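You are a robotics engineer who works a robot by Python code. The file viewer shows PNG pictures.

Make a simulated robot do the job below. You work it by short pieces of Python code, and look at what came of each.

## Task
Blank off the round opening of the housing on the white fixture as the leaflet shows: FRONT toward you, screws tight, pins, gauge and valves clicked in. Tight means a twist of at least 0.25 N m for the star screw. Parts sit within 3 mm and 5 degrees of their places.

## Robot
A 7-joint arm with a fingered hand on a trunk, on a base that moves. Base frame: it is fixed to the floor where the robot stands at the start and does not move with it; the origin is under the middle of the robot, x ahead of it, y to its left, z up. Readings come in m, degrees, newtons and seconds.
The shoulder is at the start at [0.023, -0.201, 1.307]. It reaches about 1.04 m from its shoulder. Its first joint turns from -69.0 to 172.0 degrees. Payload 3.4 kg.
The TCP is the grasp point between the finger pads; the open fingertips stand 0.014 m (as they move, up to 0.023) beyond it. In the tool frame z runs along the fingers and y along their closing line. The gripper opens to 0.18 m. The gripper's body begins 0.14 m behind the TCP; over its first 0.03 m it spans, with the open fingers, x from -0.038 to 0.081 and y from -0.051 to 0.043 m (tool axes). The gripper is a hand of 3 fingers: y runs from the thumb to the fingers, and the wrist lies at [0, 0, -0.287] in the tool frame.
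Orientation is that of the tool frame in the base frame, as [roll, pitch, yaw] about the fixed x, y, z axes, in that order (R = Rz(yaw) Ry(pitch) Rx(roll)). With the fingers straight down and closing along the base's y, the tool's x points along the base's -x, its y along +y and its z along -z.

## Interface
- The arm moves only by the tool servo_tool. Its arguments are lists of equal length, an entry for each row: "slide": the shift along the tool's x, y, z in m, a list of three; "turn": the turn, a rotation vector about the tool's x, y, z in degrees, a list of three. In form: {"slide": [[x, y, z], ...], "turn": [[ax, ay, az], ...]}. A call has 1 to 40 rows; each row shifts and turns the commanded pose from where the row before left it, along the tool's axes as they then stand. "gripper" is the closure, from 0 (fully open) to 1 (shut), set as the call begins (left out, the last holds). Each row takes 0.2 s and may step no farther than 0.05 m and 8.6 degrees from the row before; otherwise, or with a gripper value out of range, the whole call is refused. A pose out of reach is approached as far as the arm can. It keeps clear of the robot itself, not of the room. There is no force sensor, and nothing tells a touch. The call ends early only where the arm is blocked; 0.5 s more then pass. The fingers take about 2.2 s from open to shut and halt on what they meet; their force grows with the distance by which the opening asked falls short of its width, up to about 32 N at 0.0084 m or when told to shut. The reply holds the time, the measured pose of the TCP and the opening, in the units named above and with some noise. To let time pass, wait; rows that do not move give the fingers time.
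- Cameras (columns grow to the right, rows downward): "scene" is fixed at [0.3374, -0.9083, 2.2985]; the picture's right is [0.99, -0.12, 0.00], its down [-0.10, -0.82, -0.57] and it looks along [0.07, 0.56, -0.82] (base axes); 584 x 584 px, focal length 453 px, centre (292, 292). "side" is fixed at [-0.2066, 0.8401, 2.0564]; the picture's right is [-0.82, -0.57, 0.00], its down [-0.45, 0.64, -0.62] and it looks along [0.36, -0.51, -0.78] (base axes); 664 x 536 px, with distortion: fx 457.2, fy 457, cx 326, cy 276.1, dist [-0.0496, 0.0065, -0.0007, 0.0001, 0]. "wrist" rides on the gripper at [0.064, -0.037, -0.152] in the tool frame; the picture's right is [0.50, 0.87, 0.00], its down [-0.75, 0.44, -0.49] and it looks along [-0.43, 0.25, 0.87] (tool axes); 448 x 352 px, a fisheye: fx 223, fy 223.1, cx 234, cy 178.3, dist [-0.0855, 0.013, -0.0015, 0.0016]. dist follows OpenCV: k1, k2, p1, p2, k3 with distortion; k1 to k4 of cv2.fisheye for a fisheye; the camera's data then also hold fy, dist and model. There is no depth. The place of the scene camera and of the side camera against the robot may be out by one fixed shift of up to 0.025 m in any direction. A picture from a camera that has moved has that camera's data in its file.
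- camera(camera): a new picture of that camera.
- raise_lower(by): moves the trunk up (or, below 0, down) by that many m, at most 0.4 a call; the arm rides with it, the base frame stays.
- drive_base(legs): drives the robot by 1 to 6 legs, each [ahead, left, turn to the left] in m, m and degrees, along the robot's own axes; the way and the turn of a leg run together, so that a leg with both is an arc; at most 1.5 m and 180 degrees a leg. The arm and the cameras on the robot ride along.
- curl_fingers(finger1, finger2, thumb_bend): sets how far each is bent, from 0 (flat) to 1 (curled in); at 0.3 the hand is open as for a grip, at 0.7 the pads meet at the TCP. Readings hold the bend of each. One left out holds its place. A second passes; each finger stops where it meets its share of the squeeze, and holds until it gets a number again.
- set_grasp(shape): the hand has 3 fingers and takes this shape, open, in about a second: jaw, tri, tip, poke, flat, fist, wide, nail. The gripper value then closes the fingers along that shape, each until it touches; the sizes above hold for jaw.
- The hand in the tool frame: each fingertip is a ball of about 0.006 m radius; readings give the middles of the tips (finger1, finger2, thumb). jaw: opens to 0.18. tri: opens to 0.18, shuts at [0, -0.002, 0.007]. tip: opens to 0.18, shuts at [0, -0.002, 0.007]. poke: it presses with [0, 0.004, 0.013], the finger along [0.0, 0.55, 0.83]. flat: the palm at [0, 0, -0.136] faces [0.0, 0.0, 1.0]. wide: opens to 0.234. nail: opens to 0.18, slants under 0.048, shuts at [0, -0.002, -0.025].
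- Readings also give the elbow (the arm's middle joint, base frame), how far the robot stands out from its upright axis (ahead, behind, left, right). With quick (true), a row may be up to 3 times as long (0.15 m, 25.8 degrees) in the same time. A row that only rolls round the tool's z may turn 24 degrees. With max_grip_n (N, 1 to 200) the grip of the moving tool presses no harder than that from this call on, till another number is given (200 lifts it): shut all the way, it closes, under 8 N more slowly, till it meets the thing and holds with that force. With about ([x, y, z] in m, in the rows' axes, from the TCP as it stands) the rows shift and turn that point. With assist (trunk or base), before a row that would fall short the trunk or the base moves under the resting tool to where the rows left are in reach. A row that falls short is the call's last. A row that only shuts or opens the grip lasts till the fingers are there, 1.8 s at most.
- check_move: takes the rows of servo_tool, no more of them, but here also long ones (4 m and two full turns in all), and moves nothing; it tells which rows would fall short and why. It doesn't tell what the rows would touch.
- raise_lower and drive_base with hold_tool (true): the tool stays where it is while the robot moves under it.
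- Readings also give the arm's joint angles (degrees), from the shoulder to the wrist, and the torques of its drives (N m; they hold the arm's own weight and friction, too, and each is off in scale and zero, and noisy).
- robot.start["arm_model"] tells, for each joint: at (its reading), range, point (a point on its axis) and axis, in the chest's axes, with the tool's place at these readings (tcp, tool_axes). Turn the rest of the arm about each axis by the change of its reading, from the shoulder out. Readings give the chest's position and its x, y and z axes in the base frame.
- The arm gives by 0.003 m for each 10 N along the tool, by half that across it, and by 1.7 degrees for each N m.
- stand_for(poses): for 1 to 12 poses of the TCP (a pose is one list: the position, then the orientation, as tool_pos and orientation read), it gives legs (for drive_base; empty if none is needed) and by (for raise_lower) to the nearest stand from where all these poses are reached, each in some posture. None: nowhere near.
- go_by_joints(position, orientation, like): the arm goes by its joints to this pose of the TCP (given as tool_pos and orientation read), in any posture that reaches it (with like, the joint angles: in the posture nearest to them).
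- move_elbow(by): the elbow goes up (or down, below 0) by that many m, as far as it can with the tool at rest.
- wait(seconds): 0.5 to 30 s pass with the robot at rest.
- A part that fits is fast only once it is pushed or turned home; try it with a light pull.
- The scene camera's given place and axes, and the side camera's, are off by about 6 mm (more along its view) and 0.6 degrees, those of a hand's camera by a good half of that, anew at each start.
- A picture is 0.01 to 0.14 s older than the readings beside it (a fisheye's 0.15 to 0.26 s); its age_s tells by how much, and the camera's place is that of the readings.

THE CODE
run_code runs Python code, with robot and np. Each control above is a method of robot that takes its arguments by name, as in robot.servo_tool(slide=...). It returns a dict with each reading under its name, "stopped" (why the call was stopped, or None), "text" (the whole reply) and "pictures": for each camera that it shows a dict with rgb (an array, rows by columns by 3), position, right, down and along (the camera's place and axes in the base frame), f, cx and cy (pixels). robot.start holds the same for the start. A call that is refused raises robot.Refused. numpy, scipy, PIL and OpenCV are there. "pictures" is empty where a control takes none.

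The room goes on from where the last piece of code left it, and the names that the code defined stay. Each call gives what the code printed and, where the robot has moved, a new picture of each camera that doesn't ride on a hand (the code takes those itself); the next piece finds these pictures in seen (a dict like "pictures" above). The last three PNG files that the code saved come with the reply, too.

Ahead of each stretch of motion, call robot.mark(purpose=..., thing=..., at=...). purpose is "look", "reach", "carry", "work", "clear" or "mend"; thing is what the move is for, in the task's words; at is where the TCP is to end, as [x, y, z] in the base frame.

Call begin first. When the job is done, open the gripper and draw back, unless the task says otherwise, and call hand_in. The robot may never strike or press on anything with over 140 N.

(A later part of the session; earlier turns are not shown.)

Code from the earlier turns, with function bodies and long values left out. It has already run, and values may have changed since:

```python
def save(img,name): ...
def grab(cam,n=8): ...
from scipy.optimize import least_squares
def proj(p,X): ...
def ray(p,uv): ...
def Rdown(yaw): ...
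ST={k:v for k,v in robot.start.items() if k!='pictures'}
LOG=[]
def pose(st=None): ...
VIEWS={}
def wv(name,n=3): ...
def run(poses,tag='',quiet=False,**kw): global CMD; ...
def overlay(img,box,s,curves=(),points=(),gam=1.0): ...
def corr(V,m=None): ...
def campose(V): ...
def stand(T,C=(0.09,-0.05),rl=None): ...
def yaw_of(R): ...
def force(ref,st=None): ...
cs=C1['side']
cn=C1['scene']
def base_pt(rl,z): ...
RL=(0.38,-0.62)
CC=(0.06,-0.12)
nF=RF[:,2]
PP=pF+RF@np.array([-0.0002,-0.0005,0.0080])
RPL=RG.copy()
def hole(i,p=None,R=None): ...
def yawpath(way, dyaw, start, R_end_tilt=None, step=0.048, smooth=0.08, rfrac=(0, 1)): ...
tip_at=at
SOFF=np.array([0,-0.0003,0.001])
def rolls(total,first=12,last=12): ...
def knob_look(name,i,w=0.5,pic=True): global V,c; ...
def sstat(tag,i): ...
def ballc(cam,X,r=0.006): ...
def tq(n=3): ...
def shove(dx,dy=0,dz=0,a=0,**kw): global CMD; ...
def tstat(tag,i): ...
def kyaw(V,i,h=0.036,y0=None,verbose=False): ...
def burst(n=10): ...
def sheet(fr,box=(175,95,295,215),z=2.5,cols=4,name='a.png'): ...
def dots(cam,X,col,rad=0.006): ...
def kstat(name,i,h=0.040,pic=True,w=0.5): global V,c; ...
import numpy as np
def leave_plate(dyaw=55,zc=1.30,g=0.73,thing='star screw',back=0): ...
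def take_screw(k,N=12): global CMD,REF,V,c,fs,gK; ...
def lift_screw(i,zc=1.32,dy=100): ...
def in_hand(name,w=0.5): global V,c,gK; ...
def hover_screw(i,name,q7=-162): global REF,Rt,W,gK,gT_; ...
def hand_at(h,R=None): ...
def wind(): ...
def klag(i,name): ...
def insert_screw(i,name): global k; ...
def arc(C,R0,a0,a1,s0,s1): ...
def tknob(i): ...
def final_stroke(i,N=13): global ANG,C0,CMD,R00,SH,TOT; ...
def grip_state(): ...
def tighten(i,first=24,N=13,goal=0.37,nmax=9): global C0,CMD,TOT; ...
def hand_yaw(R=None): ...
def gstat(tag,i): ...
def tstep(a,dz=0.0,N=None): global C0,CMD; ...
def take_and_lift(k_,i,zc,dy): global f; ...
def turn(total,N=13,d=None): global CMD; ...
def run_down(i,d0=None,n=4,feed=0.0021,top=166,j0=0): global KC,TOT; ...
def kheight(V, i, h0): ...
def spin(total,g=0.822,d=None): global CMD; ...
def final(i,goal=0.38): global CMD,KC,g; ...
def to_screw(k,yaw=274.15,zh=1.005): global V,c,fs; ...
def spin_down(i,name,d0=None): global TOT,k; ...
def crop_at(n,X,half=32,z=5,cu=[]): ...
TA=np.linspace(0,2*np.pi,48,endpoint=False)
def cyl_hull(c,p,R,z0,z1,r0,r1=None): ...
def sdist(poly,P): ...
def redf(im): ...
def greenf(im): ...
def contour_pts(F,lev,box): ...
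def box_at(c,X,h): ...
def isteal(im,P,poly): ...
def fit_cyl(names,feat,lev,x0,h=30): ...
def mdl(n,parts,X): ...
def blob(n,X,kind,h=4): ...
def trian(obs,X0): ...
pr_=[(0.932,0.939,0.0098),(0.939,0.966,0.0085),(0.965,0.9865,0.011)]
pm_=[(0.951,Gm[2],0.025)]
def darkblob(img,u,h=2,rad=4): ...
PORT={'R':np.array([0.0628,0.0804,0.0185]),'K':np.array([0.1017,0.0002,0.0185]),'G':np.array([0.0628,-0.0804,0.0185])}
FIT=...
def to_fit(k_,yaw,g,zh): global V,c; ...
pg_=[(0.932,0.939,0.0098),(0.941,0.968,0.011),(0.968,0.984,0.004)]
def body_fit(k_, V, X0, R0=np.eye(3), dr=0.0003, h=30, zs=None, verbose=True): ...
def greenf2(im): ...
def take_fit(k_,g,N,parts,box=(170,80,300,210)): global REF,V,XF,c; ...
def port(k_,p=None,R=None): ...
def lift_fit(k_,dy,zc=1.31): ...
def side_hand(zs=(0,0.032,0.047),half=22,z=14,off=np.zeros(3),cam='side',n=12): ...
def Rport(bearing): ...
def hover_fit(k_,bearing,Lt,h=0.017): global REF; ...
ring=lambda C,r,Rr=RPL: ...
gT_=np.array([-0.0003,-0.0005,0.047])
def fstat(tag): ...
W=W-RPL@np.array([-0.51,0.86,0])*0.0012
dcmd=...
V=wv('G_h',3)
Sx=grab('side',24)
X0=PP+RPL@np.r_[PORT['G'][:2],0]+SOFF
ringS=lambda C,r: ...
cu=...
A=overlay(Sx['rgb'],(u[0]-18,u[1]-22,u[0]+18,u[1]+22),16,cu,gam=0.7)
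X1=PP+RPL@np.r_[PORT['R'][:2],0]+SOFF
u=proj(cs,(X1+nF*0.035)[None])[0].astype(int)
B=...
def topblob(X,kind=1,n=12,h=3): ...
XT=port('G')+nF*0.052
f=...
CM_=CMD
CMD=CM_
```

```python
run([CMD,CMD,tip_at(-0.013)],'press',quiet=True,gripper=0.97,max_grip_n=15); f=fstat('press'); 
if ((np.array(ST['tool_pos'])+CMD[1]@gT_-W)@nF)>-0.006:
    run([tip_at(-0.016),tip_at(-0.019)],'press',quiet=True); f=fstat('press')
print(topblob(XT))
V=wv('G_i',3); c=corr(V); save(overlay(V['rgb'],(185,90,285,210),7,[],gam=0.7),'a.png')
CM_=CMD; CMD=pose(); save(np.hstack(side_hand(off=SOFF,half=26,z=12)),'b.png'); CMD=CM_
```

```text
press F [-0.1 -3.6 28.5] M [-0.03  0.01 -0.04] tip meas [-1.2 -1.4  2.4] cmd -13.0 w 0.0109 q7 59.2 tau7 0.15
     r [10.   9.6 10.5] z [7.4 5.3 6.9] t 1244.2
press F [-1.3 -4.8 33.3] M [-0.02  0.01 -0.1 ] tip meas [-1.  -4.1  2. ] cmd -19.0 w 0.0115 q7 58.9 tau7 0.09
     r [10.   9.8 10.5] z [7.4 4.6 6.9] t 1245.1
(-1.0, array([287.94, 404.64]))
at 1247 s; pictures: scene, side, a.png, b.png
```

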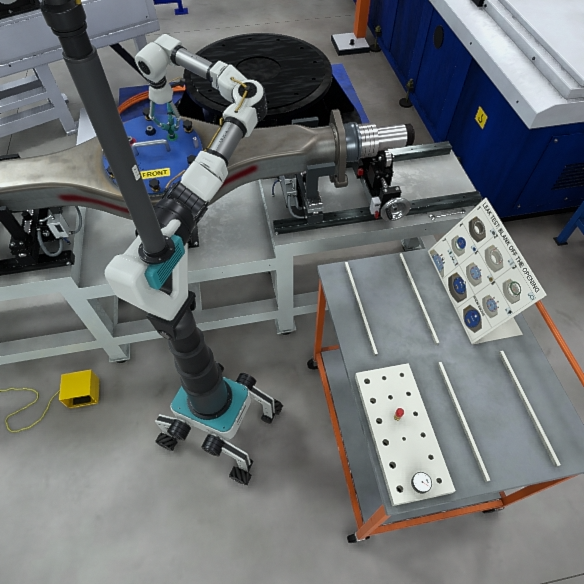

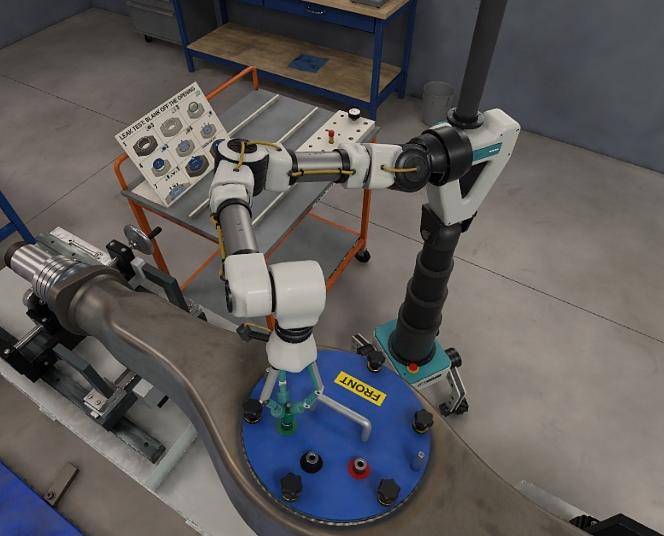

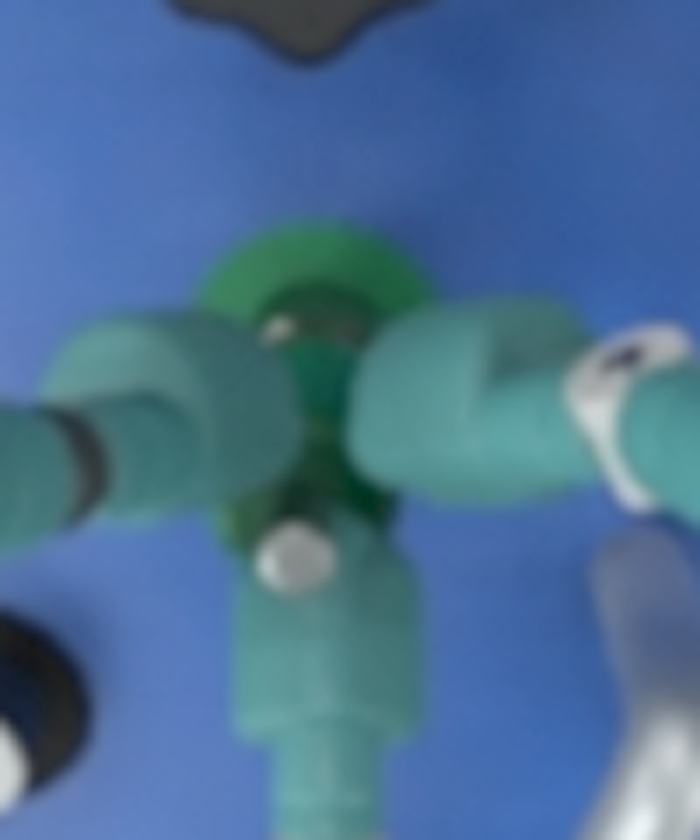

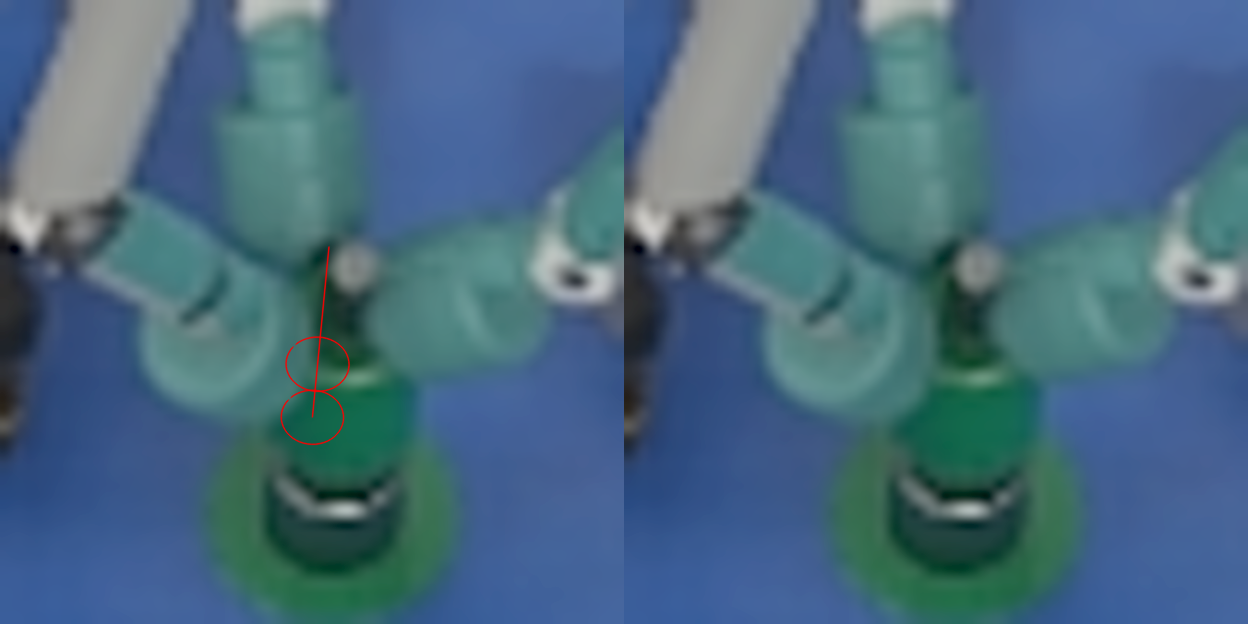

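```python
run([tip_at(-0.008),tip_at(0.003)],'ease',quiet=True); f=fstat('ease')
W=W+RPL@np.array([-0.51,0.86,0])*0.0006
run([CMD,tip_at(-0.006),tip_at(-0.016)],'down',quiet=True,gripper=0.8,max_grip_n=200); f=fstat('open'); print(topblob(XT)); REF=dict(ST)
run([CMD]*4,'close',quiet=True,gripper=0.91,max_grip_n=8); f=fstat('close')
if abs(f[2])<5:
    run([tip_at(-0.012)],'pull',quiet=True); f=fstat('pull')
print(topblob(XT))
V=wv('G_j',3); c=corr(V); save(overlay(V['rgb'],(185,90,285,210),7,[],gam=0.7),'a.png')
```

```text
ease F [-1.   1.3  8.2] M [0.02 0.03 0.06] tip meas [ 1.6 -0.4  5.8] cmd 3.0 w 0.0073 q7 59.0 tau7 0.25
     r [ 9.2 10.3 10.4] z [7.2 8.  7.3] t 1251.6
open F [-0.  -0.1 -0.1] M [-0.01  0.02 -0.02] tip meas [  2.2   1.3 -15.7] cmd -16.0 w 0.0356 q7 59.9 tau7 0.17
     r [24.4 24.7 24.6] z [8.2 7.3 7.6] t 1253.2
(-1.5, array([287.93, 404.79]))
close F [ 1.6 -0.8 13.9] M [-0.01 -0.03 -0.04] tip meas [ 0.8  0.2 -8.3] cmd -16.0 w 0.0212 q7 59.7 tau7 0.13
     r [12.2 14.  14.5] z [6.4 4.9 6.1] t 1254.9
(-0.6, array([288.04, 404.51]))
at 1256 s; pictures: scene, side, a.png
```

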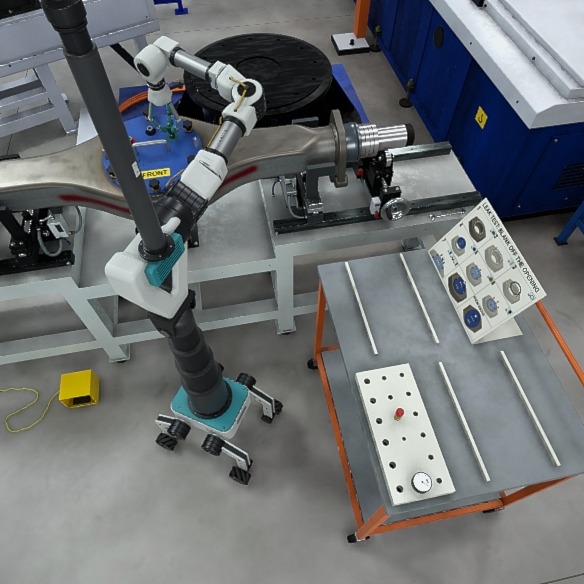

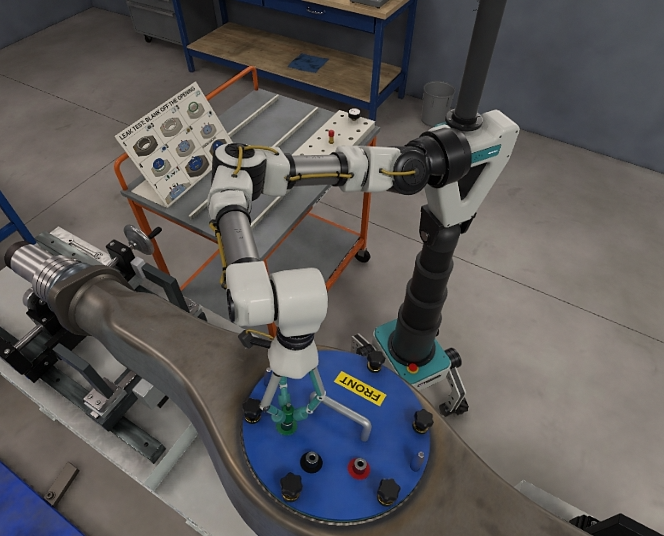

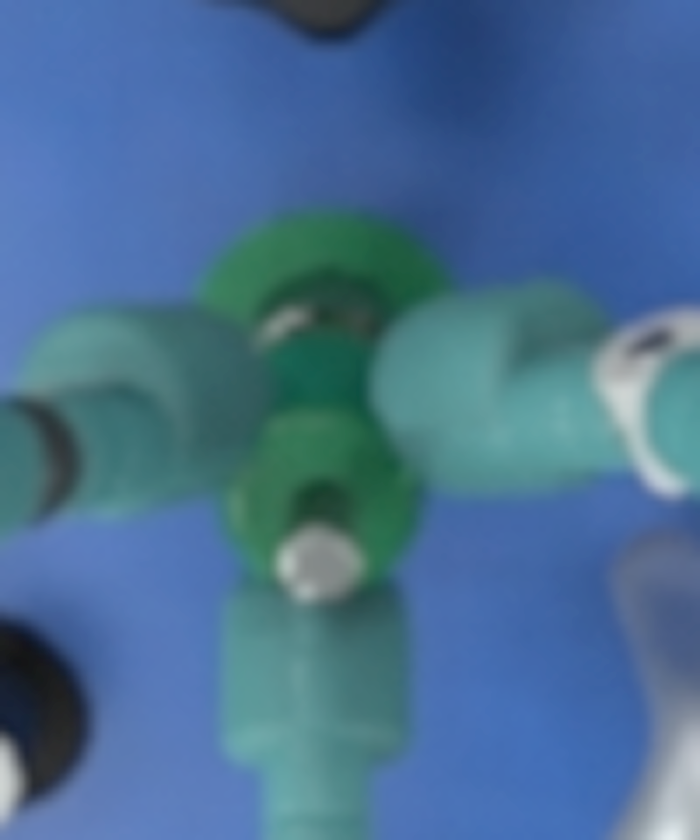

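```python
run([tip_at(-0.024),tip_at(-0.032)],'low',quiet=True); f=fstat('low')
hm=float((np.array(ST['tool_pos'])+CMD[1]@gT_-W)@nF)
run([tip_at((hm-0.032)/2+0.002),tip_at(hm+0.003)],'pull',quiet=True); f=fstat('pull')
print(topblob(XT))
```

```text
low F [ 1.3 -0.5 14.6] M [ 0.01 -0.02 -0.01] tip meas [  0.1  -0.5 -22.8] cmd -32.0 w 0.0216 q7 59.4 tau7 0.16
     r [11.5 14.  13.6] z [6.4 4.9 4.7] t 1260.5
pull F [ 1.2 -0.7 11.8] M [ 0.02 -0.01  0.07] tip meas [ -1.1   0.3 -13.2] cmd -19.8 w 0.0199 q7 59.6 tau7 0.24
     r [12.5 14.3 13.8] z [6.1 5.9 6. ] t 1261.6
(-0.3, array([288.  , 404.43]))
at 1262 s; pictures: scene, side
```

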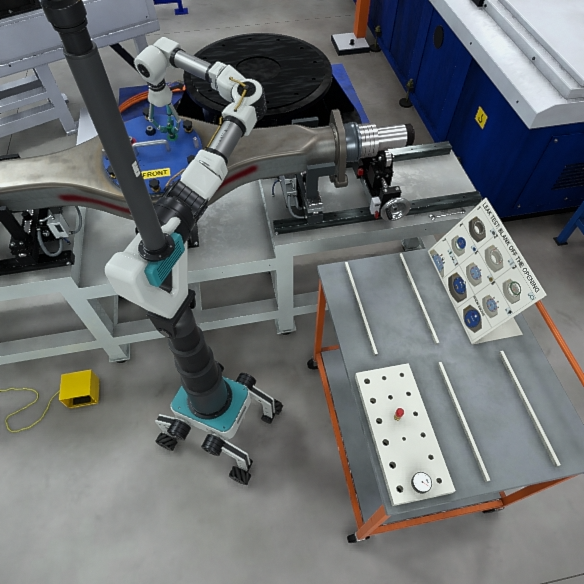

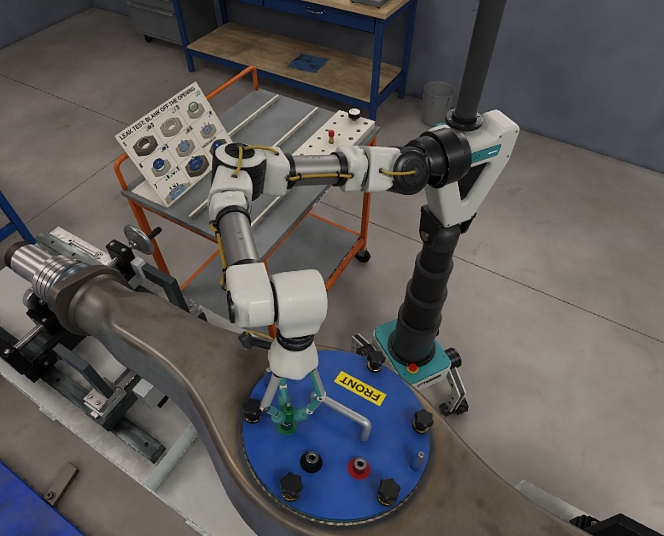

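```python
ta=VIEWS['f0_a']['st']['time_s']; tb=VIEWS['f0_c']['st']['time_s']+3; tc=VIEWS['f0_d']['st']['time_s']; td=VIEWS['pin1_a']['st']['time_s']
for lo,hi,refn in ((ta,tb,'f0_a'),(tc,td-6,'f0_d')):
    ref=VIEWS[refn]['st']
    for t_,s in LOG:
        if lo<=s['time_s']<=hi:
            tp=np.array(s['fingertips']); print('%-10s t%6.1f'%(t_[:10],s['time_s']),s['shape'],np.round(s['tool_pos'],4),'h %.1f'%((np.array(s['tool_pos'])-hole(0))@nF*1e3),'w',s['grip_width'],'r',(np.hypot(tp[:,0],tp[:,1])*1e3).round(1),'z',(tp[:,2]*1e3).round(1),'Fn',round(float(force(ref,s)[:3]@nF),1))
    print()
```

```text
Traceback (most recent call last):
  File "code321", line 6, in <module>
    tp=np.array(s['fingertips']); print('%-10s t%6.1f'%(t_[:10],s['time_s']),s['shape'],np.round(s['tool_pos'],4),'h %.1f'%((np.array(s['tool_pos'])-hole(0))@nF*1e3),'w',s['grip_width'],'r',(np.hypot(tp[:,0],tp[:,1])*1e3).round(1),'z',(tp[:,2]*1e3).round(1),'Fn',round(float(force(ref,s)[:3]@nF),1))
                                                                                                                                                     ~~~~^^^
  File "code166", line 2, in hole
    def hole(i,p=None,R=None): return (PP if p is None else p)+(RPL if R is None else R)@GH[HP[i]]
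                                                                                            ~~^^^
KeyError: 0
at 1262 s; pictures: none, as the robot has not moved
```

```python
import inspect
def show_log(i0,i1,iref):
    ref=LOG[iref][1]
    for i in range(i0,i1):
        t,s=LOG[i]
        if 'tool_pos' not in s: continue
        f=force(ref,s); tp=np.array(s['fingertips'])
        print(i,t,s['time_s'],'h',round((np.array(s['tool_pos'])-PP)@nF*1e3,1),'F',(RPL.T@f[:3]).round(1),'w',s['grip_width'],s['shape'],'tipz',(tp[:,2]*1e3).round(1))
for i,(t,s) in enumerate(LOG[:110]):
    print(i,t,s.get('time_s'),s.get('tool_pos'),s.get('grip_width'))
```

```text
0 raise 1.9 [0.3534, -0.57, 1.3593] 0.1801
1 drive 4.4 [0.6951, -0.3498, 1.3608] 0.1801
2 down 6.9 [0.6945, -0.3525, 1.1304] 0.0513
3 down2 8.5 [0.6997, -0.3456, 1.0148] 0.0406
4 wait 9.0 [0.6996, -0.3454, 1.0149] 0.0406
5 pin0 down 10.3 [0.702, -0.345, 0.9591] 0.0406
6 grip 12.1 [0.7019, -0.345, 0.9587] 0.0162
7 lift 14.9 [0.7018, -0.3472, 1.3011] 0.0164
8 drive 20.0 [0.1276, 0.5988, 1.3011] 0.016
9 over f0 21.3 [0.1364, 0.5987, 1.2214] 0.0166
10 wait 21.8 [0.1359, 0.5987, 1.2215] 0.0166
11 enter 23.1 [0.1389, 0.5948, 1.2041] 0.0169
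12 wait 24.0 [0.1389, 0.5949, 1.2042] 0.0153
13 ease 25.2 [0.1391, 0.5914, 1.2041] 0.0001
14 lift+tilt 26.8 [0.1313, 0.5656, 1.2298] 0.0001
15 wait 27.4 [0.1314, 0.5652, 1.23] 0.0001
16 up 36.3 [0.1504, 0.5497, 1.3142] 0.0529
17 drive 39.3 [0.4573, 0.1286, 1.3135] 0.0529
18 reach down 43.9 [0.4278, -0.0359, 0.6194] 0.0529
19 lower 49.3 [0.4251, -0.0344, 0.2217] 0.0529
20 lower 51.2 [0.4235, -0.035, 0.1224] 0.0529
21 wait 51.7 [0.4243, -0.0358, 0.1225] 0.0529
22 to floor 53.6 [0.422, -0.0382, 0.0149] 0.0532
23 grip 54.4 [0.4231, -0.0379, 0.0141] 0.0401
24 lift 57.0 [0.4274, -0.0368, 0.1121] 0.0
25 down again 58.3 [0.4272, -0.0364, 0.0468] 0.0481
26 wait 58.8 [0.427, -0.0364, 0.0467] 0.0481
27 to floor 60.0 [0.4259, -0.0394, 0.0159] 0.0481
28 close 62.5 [0.4259, -0.0393, 0.0155] 0.0208
29 lift 64.4 [0.4206, -0.0382, 0.1358] 0.0208
30 raise 69.8 [0.4192, -0.0379, 0.5333] 0.0209
31 raise 71.5 [0.421, -0.0371, 0.6159] 0.0209
32 drive 73.5 [0.3934, -0.323, 0.6154] 0.0209
33 up 77.6 [0.4998, -0.3815, 1.0814] 0.0209
34 level 82.4 [0.6014, -0.3739, 1.111] 0.0209
35 wait 82.9 [0.6015, -0.374, 1.111] 0.0209
36 over washer 84.5 [0.6435, -0.361, 0.9848] 0.0209
37 wait 85.0 [0.6433, -0.3608, 0.985] 0.0209
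38 into washer 86.1 [0.6437, -0.3602, 0.9755] 0.0213
39 unload 87.7 [0.6413, -0.3618, 0.9808] 0.0211
40 wait 88.2 [0.6399, -0.3621, 0.9798] 0.0211
41 into washer 89.6 [0.6378, -0.3594, 0.9752] 0.0211
42 stand 90.6 [0.6386, -0.3616, 0.9714] 0.021
43 straighten 91.3 [0.6395, -0.3603, 0.9707] 0.021
44 release 92.4 [0.6386, -0.3601, 0.9722] 0.0234
45 back 95.0 [0.5713, -0.3835, 1.14] 0.0237
46 wait 95.5 [0.5715, -0.3832, 1.1402] 0.0237
47 point down 100.0 [0.6006, -0.354, 1.2701] 0.0237
48 over pin 101.8 [0.6364, -0.3459, 1.0494] 0.0442
49 wait 102.3 [0.6364, -0.346, 1.0497] 0.0442
50 down 103.7 [0.6442, -0.3533, 0.983] 0.0442
51 close 105.7 [0.6441, -0.3531, 0.9826] 0.0163
52 lift 109.3 [0.6056, -0.182, 1.3001] 0.0168
53 drive 113.1 [0.1339, 0.5795, 1.302] 0.0161
54 wait 113.6 [0.1327, 0.5795, 1.3011] 0.0161
55 over f0 116.1 [0.142, 0.5653, 1.228] 0.0161
56 wait 116.6 [0.1416, 0.5654, 1.2281] 0.0161
57 enter 117.8 [0.1417, 0.5675, 1.2161] 0.0161
58 deeper 119.0 [0.1427, 0.5703, 1.2091] 0.016
59 press 120.2 [0.142, 0.57, 1.2051] 0.0185
60 press 121.1 [0.1415, 0.5721, 1.201] 0.0183
61 pull 122.4 [0.143, 0.5704, 1.2088] 0.0169
62 clear 123.4 [0.1428, 0.5684, 1.2251] 0.0169
63 in 124.8 [0.1419, 0.5696, 1.2091] 0.0172
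64 press 125.7 [0.1417, 0.5704, 1.2082] 0.0184
65 press 126.5 [0.1415, 0.57, 1.2071] 0.0177
66 press 127.4 [0.1418, 0.5715, 1.2041] 0.0184
67 press 128.2 [0.1433, 0.5709, 1.2013] 0.0179
68 press 129.1 [0.1433, 0.5709, 1.2008] 0.0183
69 press 129.9 [0.1422, 0.5722, 1.2007] 0.0184
70 press 130.5 [0.1423, 0.5723, 1.2002] 0.0186
71 pull 131.6 [0.1427, 0.5727, 1.2029] 0.0173
72 release 133.5 [0.1324, 0.5834, 1.2916] 0.0413
73 drive 138.7 [0.695, -0.4492, 1.2916] 0.0413
74 over pin1 141.4 [0.7048, -0.4139, 1.0181] 0.0413
75 wait 141.9 [0.7048, -0.4141, 1.0181] 0.0413
76 down 143.2 [0.7076, -0.4109, 0.9601] 0.0413
77 close 145.2 [0.7077, -0.4108, 0.9599] 0.0145
78 lift 148.1 [0.6915, -0.4512, 1.2973] 0.016
79 drive 154.1 [-0.2059, 0.5453, 1.2986] 0.0148
80 over f6 155.5 [-0.1947, 0.5437, 1.2168] 0.0148
81 wait 156.0 [-0.1948, 0.5435, 1.2168] 0.0148
82 enter 157.3 [-0.196, 0.5456, 1.2044] 0.0147
83 press 159.0 [-0.1952, 0.5484, 1.1896] 0.0172
84 pull 159.8 [-0.1951, 0.5477, 1.1888] 0.017
85 release 163.0 [-0.2047, 0.5407, 1.2897] 0.0704
86 drive 167.4 [0.6166, -0.0399, 1.292] 0.0704
87 down 169.6 [0.6246, -0.0549, 0.967] 0.0704
88 wait 170.1 [0.6244, -0.0549, 0.9672] 0.0704
89 down 172.2 [0.6176, -0.0591, 0.9254] 0.0621
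90 wait 172.7 [0.6174, -0.0592, 0.9252] 0.0621
91 close 174.5 [0.6174, -0.0592, 0.925] 0.0144
92 lift 177.3 [0.616, -0.059, 0.9594] 0.0115
93 wait 177.8 [0.6161, -0.0589, 0.9594] 0.0115
94 lower 179.8 [0.6147, -0.0571, 0.9278] 0.0112
95 grip 181.7 [0.6145, -0.0567, 0.9282] 0.0618
96 wait 182.2 [0.6145, -0.0568, 0.9282] 0.0618
97 adj 182.7 [0.6149, -0.058, 0.9274] 0.0618
98 curl 183.9 [0.6146, -0.0581, 0.9271] 0.0319
99 lift 185.2 [0.6145, -0.0595, 0.9534] 0.0372
100 wait 185.8 [0.6146, -0.0595, 0.9538] 0.0319
101 step 188.7 [0.6126, -0.0622, 0.9532] 0.0294
102 curl 190.3 [0.6132, -0.0618, 0.9509] 0.0233
103 lean 192.3 [0.6296, -0.0589, 0.9357] 0.0232
104 wait 192.8 [0.6292, -0.0585, 0.9361] 0.0232
105 scoop 194.0 [0.6138, -0.0597, 0.927] 0.0242
106 wait 194.5 [0.6139, -0.06, 0.9269] 0.024
107 lift 196.0 [0.6131, -0.0612, 0.9557] 0.023
108 wait 196.5 [0.6133, -0.0612, 0.9558] 0.0238
109 centre 198.9 [0.7741, -0.0477, 0.9648] 0.1798
at 1262 s; pictures: none, as the robot has not moved
```

```python
for i,(t,s) in list(enumerate(LOG))[-32:]:
    f=force(REF,s); tp=np.array(s['fingertips'])
    print(i,t,s['time_s'],'h',round((np.array(s['tool_pos'])-W)@nF*1e3-47,1),'F',(RPL.T@f[:3]).round(1),'w',s['grip_width'],'r',(np.hypot(tp[:,0],tp[:,1])*1e3).round(1),'tipz',(tp[:,2]*1e3).round(1))
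```

```text
603 roll 1179.5 h -32.1 F [12.7 10.7 11.4] w 0.0283 r [25.3 16.7 16.9] tipz [6.6 3.6 6. ]
604 roll 1180.2 h -33.5 F [18.1 10.8  9.4] w 0.0269 r [25.  17.3 16. ] tipz [5.1 3.7 6.3]
605 wait 1180.8 h -33.0 F [17.4  9.4  9.8] w 0.0263 r [25.  17.1 16. ] tipz [5.1 4.6 6.3]
606 off 1193.8 h 89.5 F [-1.   0.9 -2.5] w 0.0491 r [30.8 29.3 31.2] tipz [7.6 7.  6.2]
607 wait 1194.3 h 90.1 F [-0.7  1.1 -2.9] w 0.0491 r [30.8 29.3 31.2] tipz [7.6 7.  6.2]
608 drive 1200.9 h 328.5 F [ 0.2 -0.9 -3. ] w 0.0491 r [30.8 29.3 31.2] tipz [7.6 7.  6.2]
609 down 1203.3 h 28.5 F [-0.7 -1.1 -3.6] w 0.0415 r [26.1 25.6 26.7] tipz [7.1 6.9 6.8]
610 wait 1203.8 h 28.7 F [-0.5 -1.1 -4. ] w 0.0415 r [26.1 25.6 26.7] tipz [7.1 6.9 6.8]
611 round 1204.8 h -10.7 F [-0.4 -0.8 -3. ] w 0.0415 r [26.1 25.6 26.7] tipz [7.1 6.9 6.8]
612 wait 1205.3 h -10.8 F [-0.6 -1.2 -3.9] w 0.0415 r [26.1 25.6 26.7] tipz [7.1 6.9 6.8]
613 close 1206.4 h -11.6 F [-0.9 -1.  -4.1] w 0.0242 r [15.5 15.3 15. ] tipz [6.6 5.8 5.5]
614 wait 1206.9 h -11.6 F [-0.8 -1.  -4.4] w 0.0237 r [16.7 15.3 15. ] tipz [6.8 5.8 5.5]
615 lift 1210.4 h 329.6 F [-0.  -1.1 -3.4] w 0.0237 r [16.7 15.3 15. ] tipz [6.8 5.8 5.5]
616 wait 1210.9 h 329.5 F [-0.2 -0.6 -3.6] w 0.0236 r [16.7 15.3 15. ] tipz [6.8 5.8 5.5]
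617 drive 1216.7 h 68.3 F [-0.4  0.3 -3.4] w 0.0236 r [16.7 15.3 15. ] tipz [6.8 5.8 5.5]
618 hover 1218.4 h 15.5 F [-0.2  0.1  0.2] w 0.0236 r [16.7 15.3 15. ] tipz [6.8 5.8 5.5]
619 wait 1218.9 h 15.7 F [0.  0.  0.1] w 0.0236 r [16.7 15.3 15. ] tipz [6.8 5.8 5.5]
620 in 1219.9 h -3.2 F [ 0.3 -0.4  3.9] w 0.0236 r [16.7 15.3 15. ] tipz [6.8 5.8 5.5]
621 in 1220.8 h -5.1 F [-0.3  0.7  3.2] w 0.0233 r [14.9 14.4 16.2] tipz [6.5 5.8 5.5]
622 press 1221.5 h -8.9 F [-0.3  0.8  9. ] w 0.0233 r [15.8 14.4 16.2] tipz [5.5 5.8 5.5]
623 press 1222.2 h -10.5 F [-0.6  0.7 12.7] w 0.024 r [15.8 14.4 16.2] tipz [5.5 5.8 5.5]
624 press 1222.9 h -13.9 F [ 1.9  4.4 13.7] w 0.0244 r [14.3 10.9 13.7] tipz [5.4 5.4 4.8]
625 press 1223.7 h -17.4 F [ 0.8  4.8 14.7] w 0.0229 r [14.5 10.9 13.1] tipz [5.  5.4 5. ]
626 pull 1235.7 h -5.0 F [ 0.7  3.  13.2] w 0.0225 r [12.9 12.8 13.1] tipz [4.7 4.3 5. ]
627 pull 1237.5 h -4.0 F [ 0.8  3.2 13.9] w 0.0222 r [12.9 12.2 14.5] tipz [4.7 6.8 5. ]
628 press 1244.2 h 2.4 F [-0.1 -3.6 28.6] w 0.0109 r [10.   9.6 10.5] tipz [7.4 5.3 6.9]
629 press 1245.1 h 2.0 F [-1.3 -4.8 33.4] w 0.0115 r [10.   9.8 10.5] tipz [7.4 4.6 6.9]
630 ease 1251.6 h 5.8 F [-1.   1.4  8.3] w 0.0073 r [ 9.2 10.3 10.4] tipz [7.2 8.  7.3]
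631 down 1253.2 h -15.7 F [0. 0. 0.] w 0.0356 r [24.4 24.7 24.6] tipz [8.2 7.3 7.6]
632 close 1254.9 h -8.3 F [ 1.6 -0.8 13.9] w 0.0212 r [12.2 14.  14.5] tipz [6.4 4.9 6.1]
633 low 1260.5 h -22.8 F [ 1.3 -0.5 14.6] w 0.0216 r [11.5 14.  13.6] tipz [6.4 4.9 4.7]
634 pull 1261.6 h -13.2 F [ 1.2 -0.7 11.8] w 0.0199 r [12.5 14.3 13.8] tipz [6.1 5.9 6. ]
at 1262 s; pictures: none, as the robot has not moved
```

```python
show_log(56,73,56); print(); show_log(81,86,81)
V=wv('G_k',3); c=corr(V)
save(overlay(V['rgb'],(150,60,330,220),5,[],gam=0.8),'a.png')
a,b=side_hand(off=SOFF); save(b,'b.png')
print(topblob(XT))
```

```text
56 wait 116.6 h 60.7 F [0. 0. 0.] w 0.0161 jaw tipz [6.1 6.7 5.6]
57 enter 117.8 h 48.6 F [-0.2 -0.5  0.7] w 0.0161 jaw tipz [6.1 6.7 5.6]
58 deeper 119.0 h 41.1 F [ 0.1 -0.4  2.3] w 0.016 jaw tipz [6.1 6.7 5.6]
59 press 120.2 h 37.3 F [-0.8  0.   9.4] w 0.0185 jaw tipz [6.3 6.3 5.6]
60 press 121.1 h 32.8 F [-1.3 -0.5 12.5] w 0.0183 jaw tipz [6.3 6.3 5.6]
61 pull 122.4 h 40.8 F [ 0.1  0.1 -3.7] w 0.0169 jaw tipz [6.3 7.5 6.2]
62 clear 123.4 h 57.2 F [ 0.3  0.3 -1.6] w 0.0169 jaw tipz [6.3 7.5 6.2]
63 in 124.8 h 41.3 F [-0.4 -0.2  2.8] w 0.0172 jaw tipz [5.3 6.1 6.2]
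64 press 125.7 h 40.2 F [-0.  -0.1  3.9] w 0.0184 jaw tipz [5.3 6.1 6.2]
65 press 126.5 h 39.2 F [ 0.2 -0.2  6.7] w 0.0177 jaw tipz [5.3 6.1 6.2]
66 press 127.4 h 36.0 F [-0.2 -0.3  9.3] w 0.0184 jaw tipz [5.3 6.1 6.2]
67 press 128.2 h 33.4 F [-0.  -0.3  8. ] w 0.0179 jaw tipz [5.3 6.1 6.2]
68 press 129.1 h 32.9 F [-0.4 -0.3 11.7] w 0.0183 jaw tipz [5.3 6.1 6.2]
69 press 129.9 h 32.5 F [ 0.5 -0.6 15.1] w 0.0184 jaw tipz [5.3 6.1 6.2]
70 press 130.5 h 32.0 F [ 0.1 -0.7 20.1] w 0.0186 jaw tipz [5.3 6.1 6.2]
71 pull 131.6 h 34.6 F [ 0.4  0.3 -4.9] w 0.0173 jaw tipz [6.4 7.3 6. ]
72 release 133.5 h 118.6 F [-0.4  1.1 -3.1] w 0.0413 jaw tipz [7.4 7.1 7.7]

81 wait 156.0 h 48.8 F [0. 0. 0.] w 0.0148 jaw tipz [7.  7.7 5.9]
82 enter 157.3 h 36.2 F [-0.4 -0.4  1.5] w 0.0147 jaw tipz [7.  7.7 5.9]
83 press 159.0 h 21.2 F [ 1.6 -0.6 16.1] w 0.0172 jaw tipz [5.9 5.9 5.9]
84 pull 159.8 h 20.6 F [ 0.3  0.3 -3.7] w 0.017 jaw tipz [5.9 5.9 5.9]
85 release 163.0 h 120.4 F [-0.2  0.2 -1. ] w 0.0704 jaw tipz [7.  6.1 6.8]
(-0.2, array([288.  , 404.38]))
at 1269 s; pictures: a.png, b.png
```

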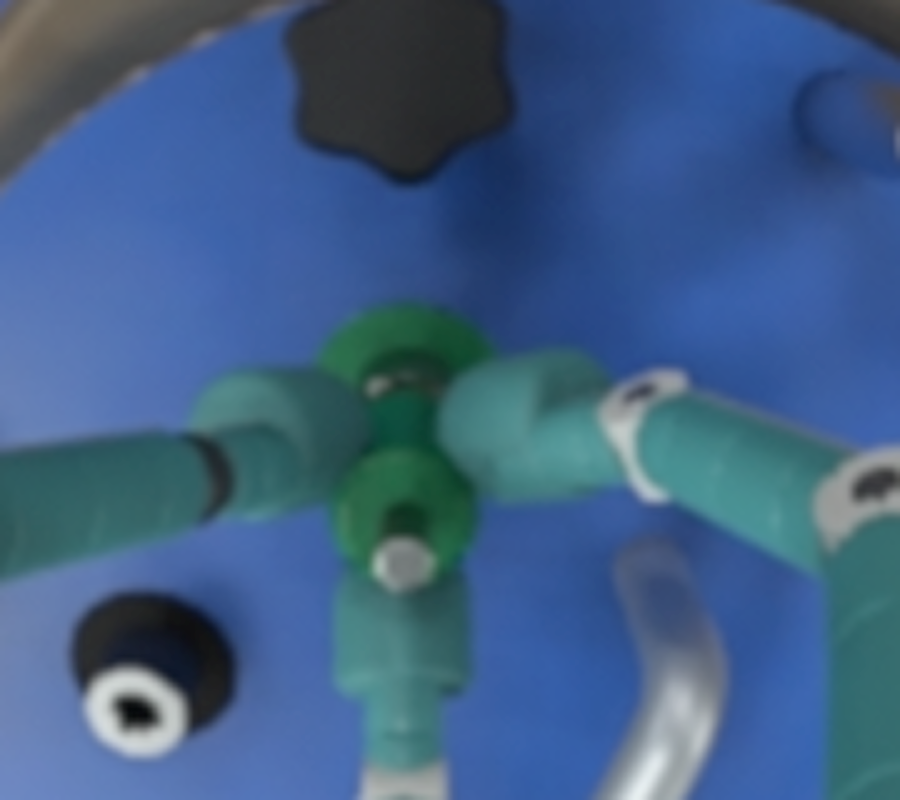

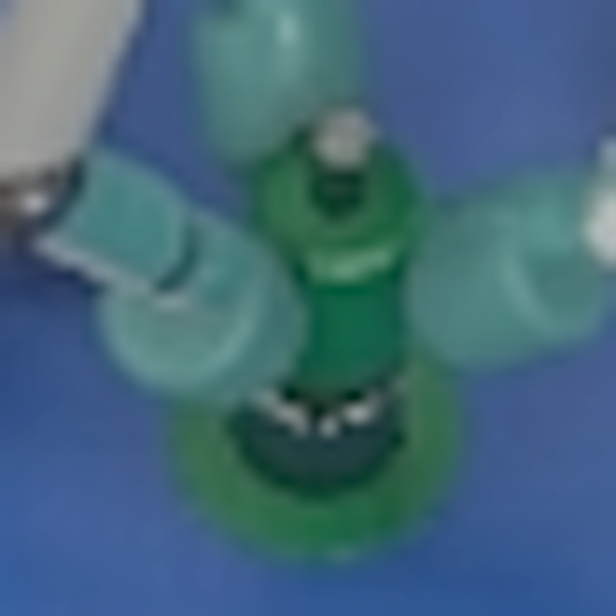

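```python
Sx=grab('scene',12); u=proj(cn,FIT['K']['T'][None])[0].astype(int); print(u)
save(overlay(Sx['rgb'],(u[0]-50,u[1]-60,u[0]+50,u[1]+40),8,[],gam=0.8),'a.png')
save(overlay(VIEWS['G_a']['rgb'],(0,0,448,352),2,[],gam=0.8),'b.png')
print(yaw_of(CMD[1]), yaw_of(campose(VIEWS['G_a'])[1]), VIEWS['G_a'].keys())
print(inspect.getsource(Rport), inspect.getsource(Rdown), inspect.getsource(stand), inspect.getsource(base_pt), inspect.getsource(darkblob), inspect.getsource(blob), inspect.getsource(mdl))
print(pg_,pr_,pm_)
```

```text
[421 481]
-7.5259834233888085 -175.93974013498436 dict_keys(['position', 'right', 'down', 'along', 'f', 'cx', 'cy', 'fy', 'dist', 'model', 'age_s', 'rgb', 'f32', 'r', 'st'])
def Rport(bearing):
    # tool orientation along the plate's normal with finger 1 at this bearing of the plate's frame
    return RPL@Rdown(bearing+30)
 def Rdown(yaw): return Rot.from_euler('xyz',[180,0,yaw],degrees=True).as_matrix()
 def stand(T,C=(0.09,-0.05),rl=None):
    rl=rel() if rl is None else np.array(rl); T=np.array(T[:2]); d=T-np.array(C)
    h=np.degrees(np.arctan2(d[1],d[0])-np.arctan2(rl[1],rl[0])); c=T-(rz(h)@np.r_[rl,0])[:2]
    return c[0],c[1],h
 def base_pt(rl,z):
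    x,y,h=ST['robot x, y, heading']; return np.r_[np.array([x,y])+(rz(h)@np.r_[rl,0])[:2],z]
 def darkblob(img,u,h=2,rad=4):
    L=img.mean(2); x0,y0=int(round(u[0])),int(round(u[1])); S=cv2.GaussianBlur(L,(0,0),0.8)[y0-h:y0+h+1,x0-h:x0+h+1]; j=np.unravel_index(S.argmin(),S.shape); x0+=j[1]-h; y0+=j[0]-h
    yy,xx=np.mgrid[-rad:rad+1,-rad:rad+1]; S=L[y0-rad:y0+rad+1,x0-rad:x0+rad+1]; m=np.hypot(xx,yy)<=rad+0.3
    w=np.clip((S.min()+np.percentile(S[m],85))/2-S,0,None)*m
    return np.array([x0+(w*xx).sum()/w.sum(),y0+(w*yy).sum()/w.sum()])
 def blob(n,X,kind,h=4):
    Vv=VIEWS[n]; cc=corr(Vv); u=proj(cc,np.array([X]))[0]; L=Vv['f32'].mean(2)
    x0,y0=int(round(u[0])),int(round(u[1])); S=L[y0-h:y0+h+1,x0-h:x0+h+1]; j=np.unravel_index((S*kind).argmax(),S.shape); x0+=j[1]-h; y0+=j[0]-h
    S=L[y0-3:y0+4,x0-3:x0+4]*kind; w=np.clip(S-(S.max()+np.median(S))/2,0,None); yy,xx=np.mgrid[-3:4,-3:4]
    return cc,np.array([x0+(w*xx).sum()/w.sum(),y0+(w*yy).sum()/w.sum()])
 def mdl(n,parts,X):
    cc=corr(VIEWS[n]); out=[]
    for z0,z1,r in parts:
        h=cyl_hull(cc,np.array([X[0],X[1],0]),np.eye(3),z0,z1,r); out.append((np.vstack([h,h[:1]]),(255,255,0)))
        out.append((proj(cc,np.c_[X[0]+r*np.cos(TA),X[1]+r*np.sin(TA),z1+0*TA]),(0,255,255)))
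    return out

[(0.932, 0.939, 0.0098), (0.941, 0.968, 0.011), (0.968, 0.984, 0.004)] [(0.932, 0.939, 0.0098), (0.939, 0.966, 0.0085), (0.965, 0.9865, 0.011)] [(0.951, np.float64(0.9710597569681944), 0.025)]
at 1273 s; pictures: a.png, b.png
```

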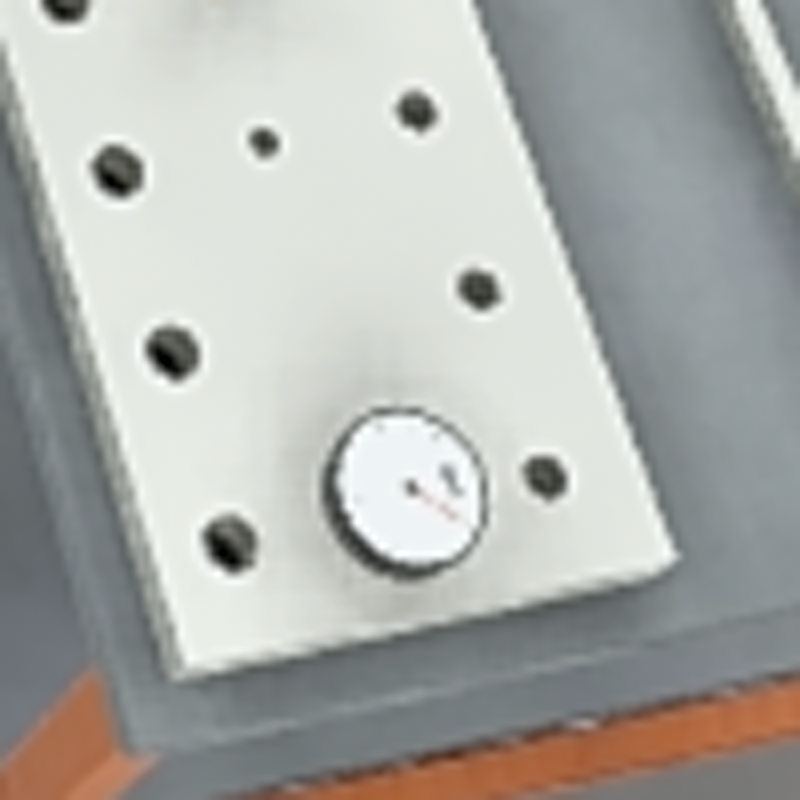

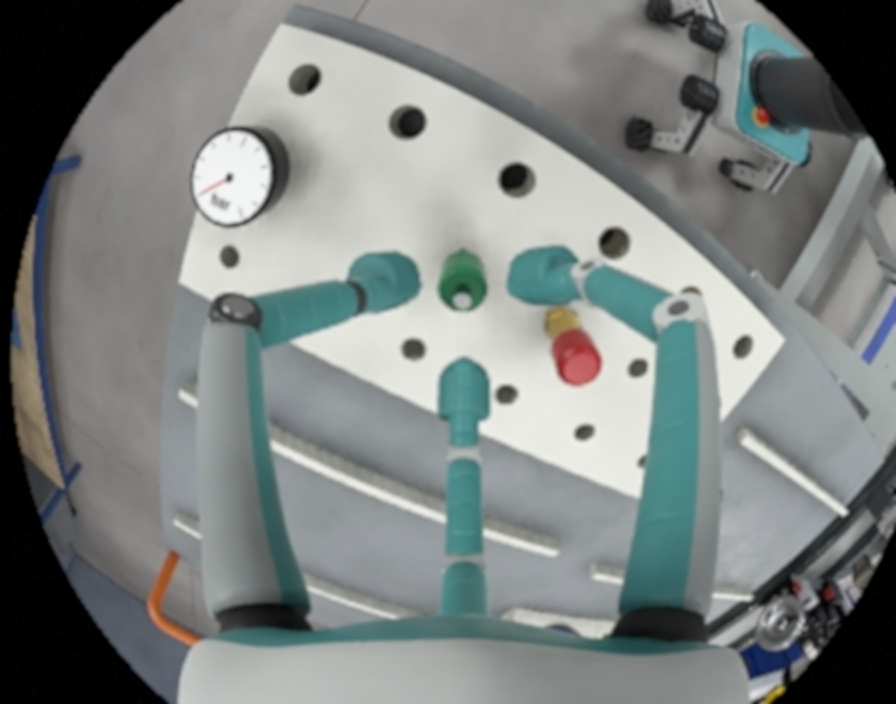

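```python
print([((hole(i)-PP)@RPL*1e3).round(1) for i in (1,3,5,7,9,11)])
p,R=CMD; top=base_pt(RL,1.31); robot.mark(purpose='clear',thing='green valve',at=list(map(float,top)))
ps=[(p+nF*0.005,R),(p+nF*0.012,R),(p+nF*0.036,R)]
ps+=yawpath([p+nF*0.08,top],0,ps[-1],None,smooth=0.04)
run(ps,'off',quiet=True,gripper=0.8,max_grip_n=200); print(ST['tool_pos'],ST['joint angles'],ST['grip_width'])
print('valve top',topblob(XT))
Sx=grab('side',12); u=proj(cs,(XT+SOFF)[None])[0].astype(int)
save(overlay(Sx['rgb'],(u[0]-60,u[1]-60,u[0]+60,u[1]+60),7,[],gam=0.7),'a.png')
```

```text
[array([  84.2, -145.8,    0. ]), array([168.3,   0. ,   0. ]), array([ 84.1, 145.8,  -0. ]), array([-84.1, 145.8,  -0. ]), array([-168.3,    0. ,   -0. ]), array([ -84.1, -145.8,    0. ])]
[0.0358, 0.5916, 1.3114] [7.5, 109.9, -0.1, 76.7, -72.8, 101.8, 54.7] 0.0363
valve top (-3.6, array([287.6 , 405.41]))
at 1275 s; pictures: scene, side, a.png
```

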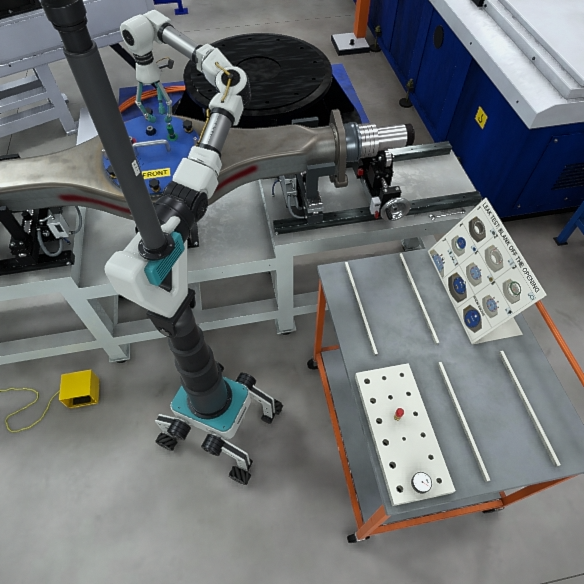

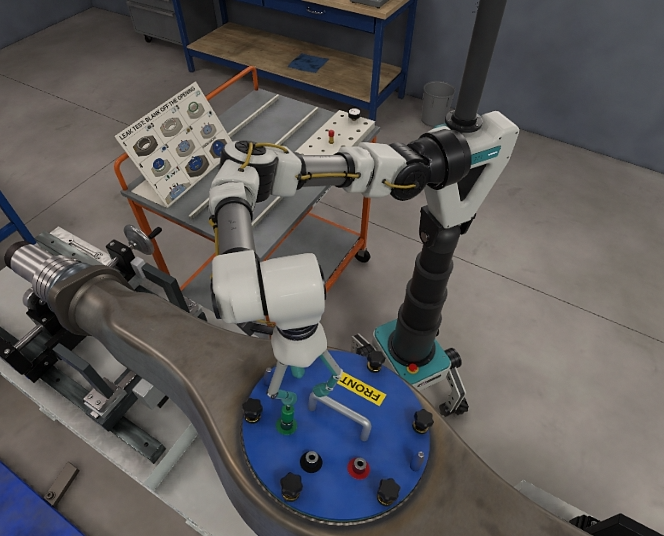

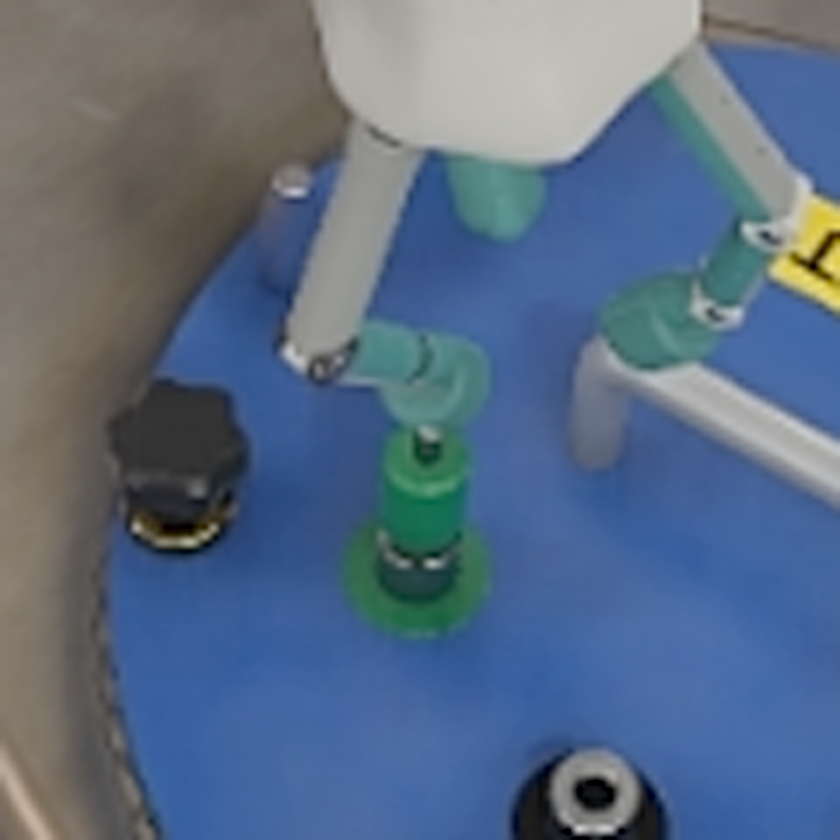

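```python
hT=stand(FIT['K']['T'],C=CC)[2]; hP=stand(port('K')+nF*0.07+np.array([0,-0.025,0]),C=CC)[2]; yK=yaw_of(Rport(180)); print(hT,hP,yK)
to_fit('K',yK-hP+hT,0.62,1.015)
save(overlay(V['rgb'],(150,60,330,240),5,mdl('K_a',pm_,FIT['K']['T']),gam=0.8),'a.png')
```

```text
18.541152150724546 155.4748765046535 -55.20452775986724
[drive] t=1280.4 stop=None pos=[0.742, -0.6538, 1.3092] ori=[-180.0, -0.4, -137.6] w=0.0363 base=[0.1726, -0.2069, 19.8]
    q=[7.3, 109.9, 0.0, 76.8, -72.7, 101.7, 54.9] tau=[7.92, 19.46, 6.78, -1.77, 0.33, 0.19, 0.15] chestz=1.3878
    tips=[[0.0208, 0.0118, 0.0059], [-0.0213, 0.012, 0.0073], [0.0007, -0.0251, 0.0067]] bend=[0.62, 0.62, 0.62]
dy -54.5 q [ 13. 101. -40.  84. -75.  65. 108.] margin 16.7
hand [ 0.724  -0.6734  1.013 ] [21.2, 99.8, -44.9, 85.5, -78.6, 67.5, 110.0] elbow [0.3976, -0.7461, 1.4371]
at 1284 s; pictures: scene, side, a.png
```

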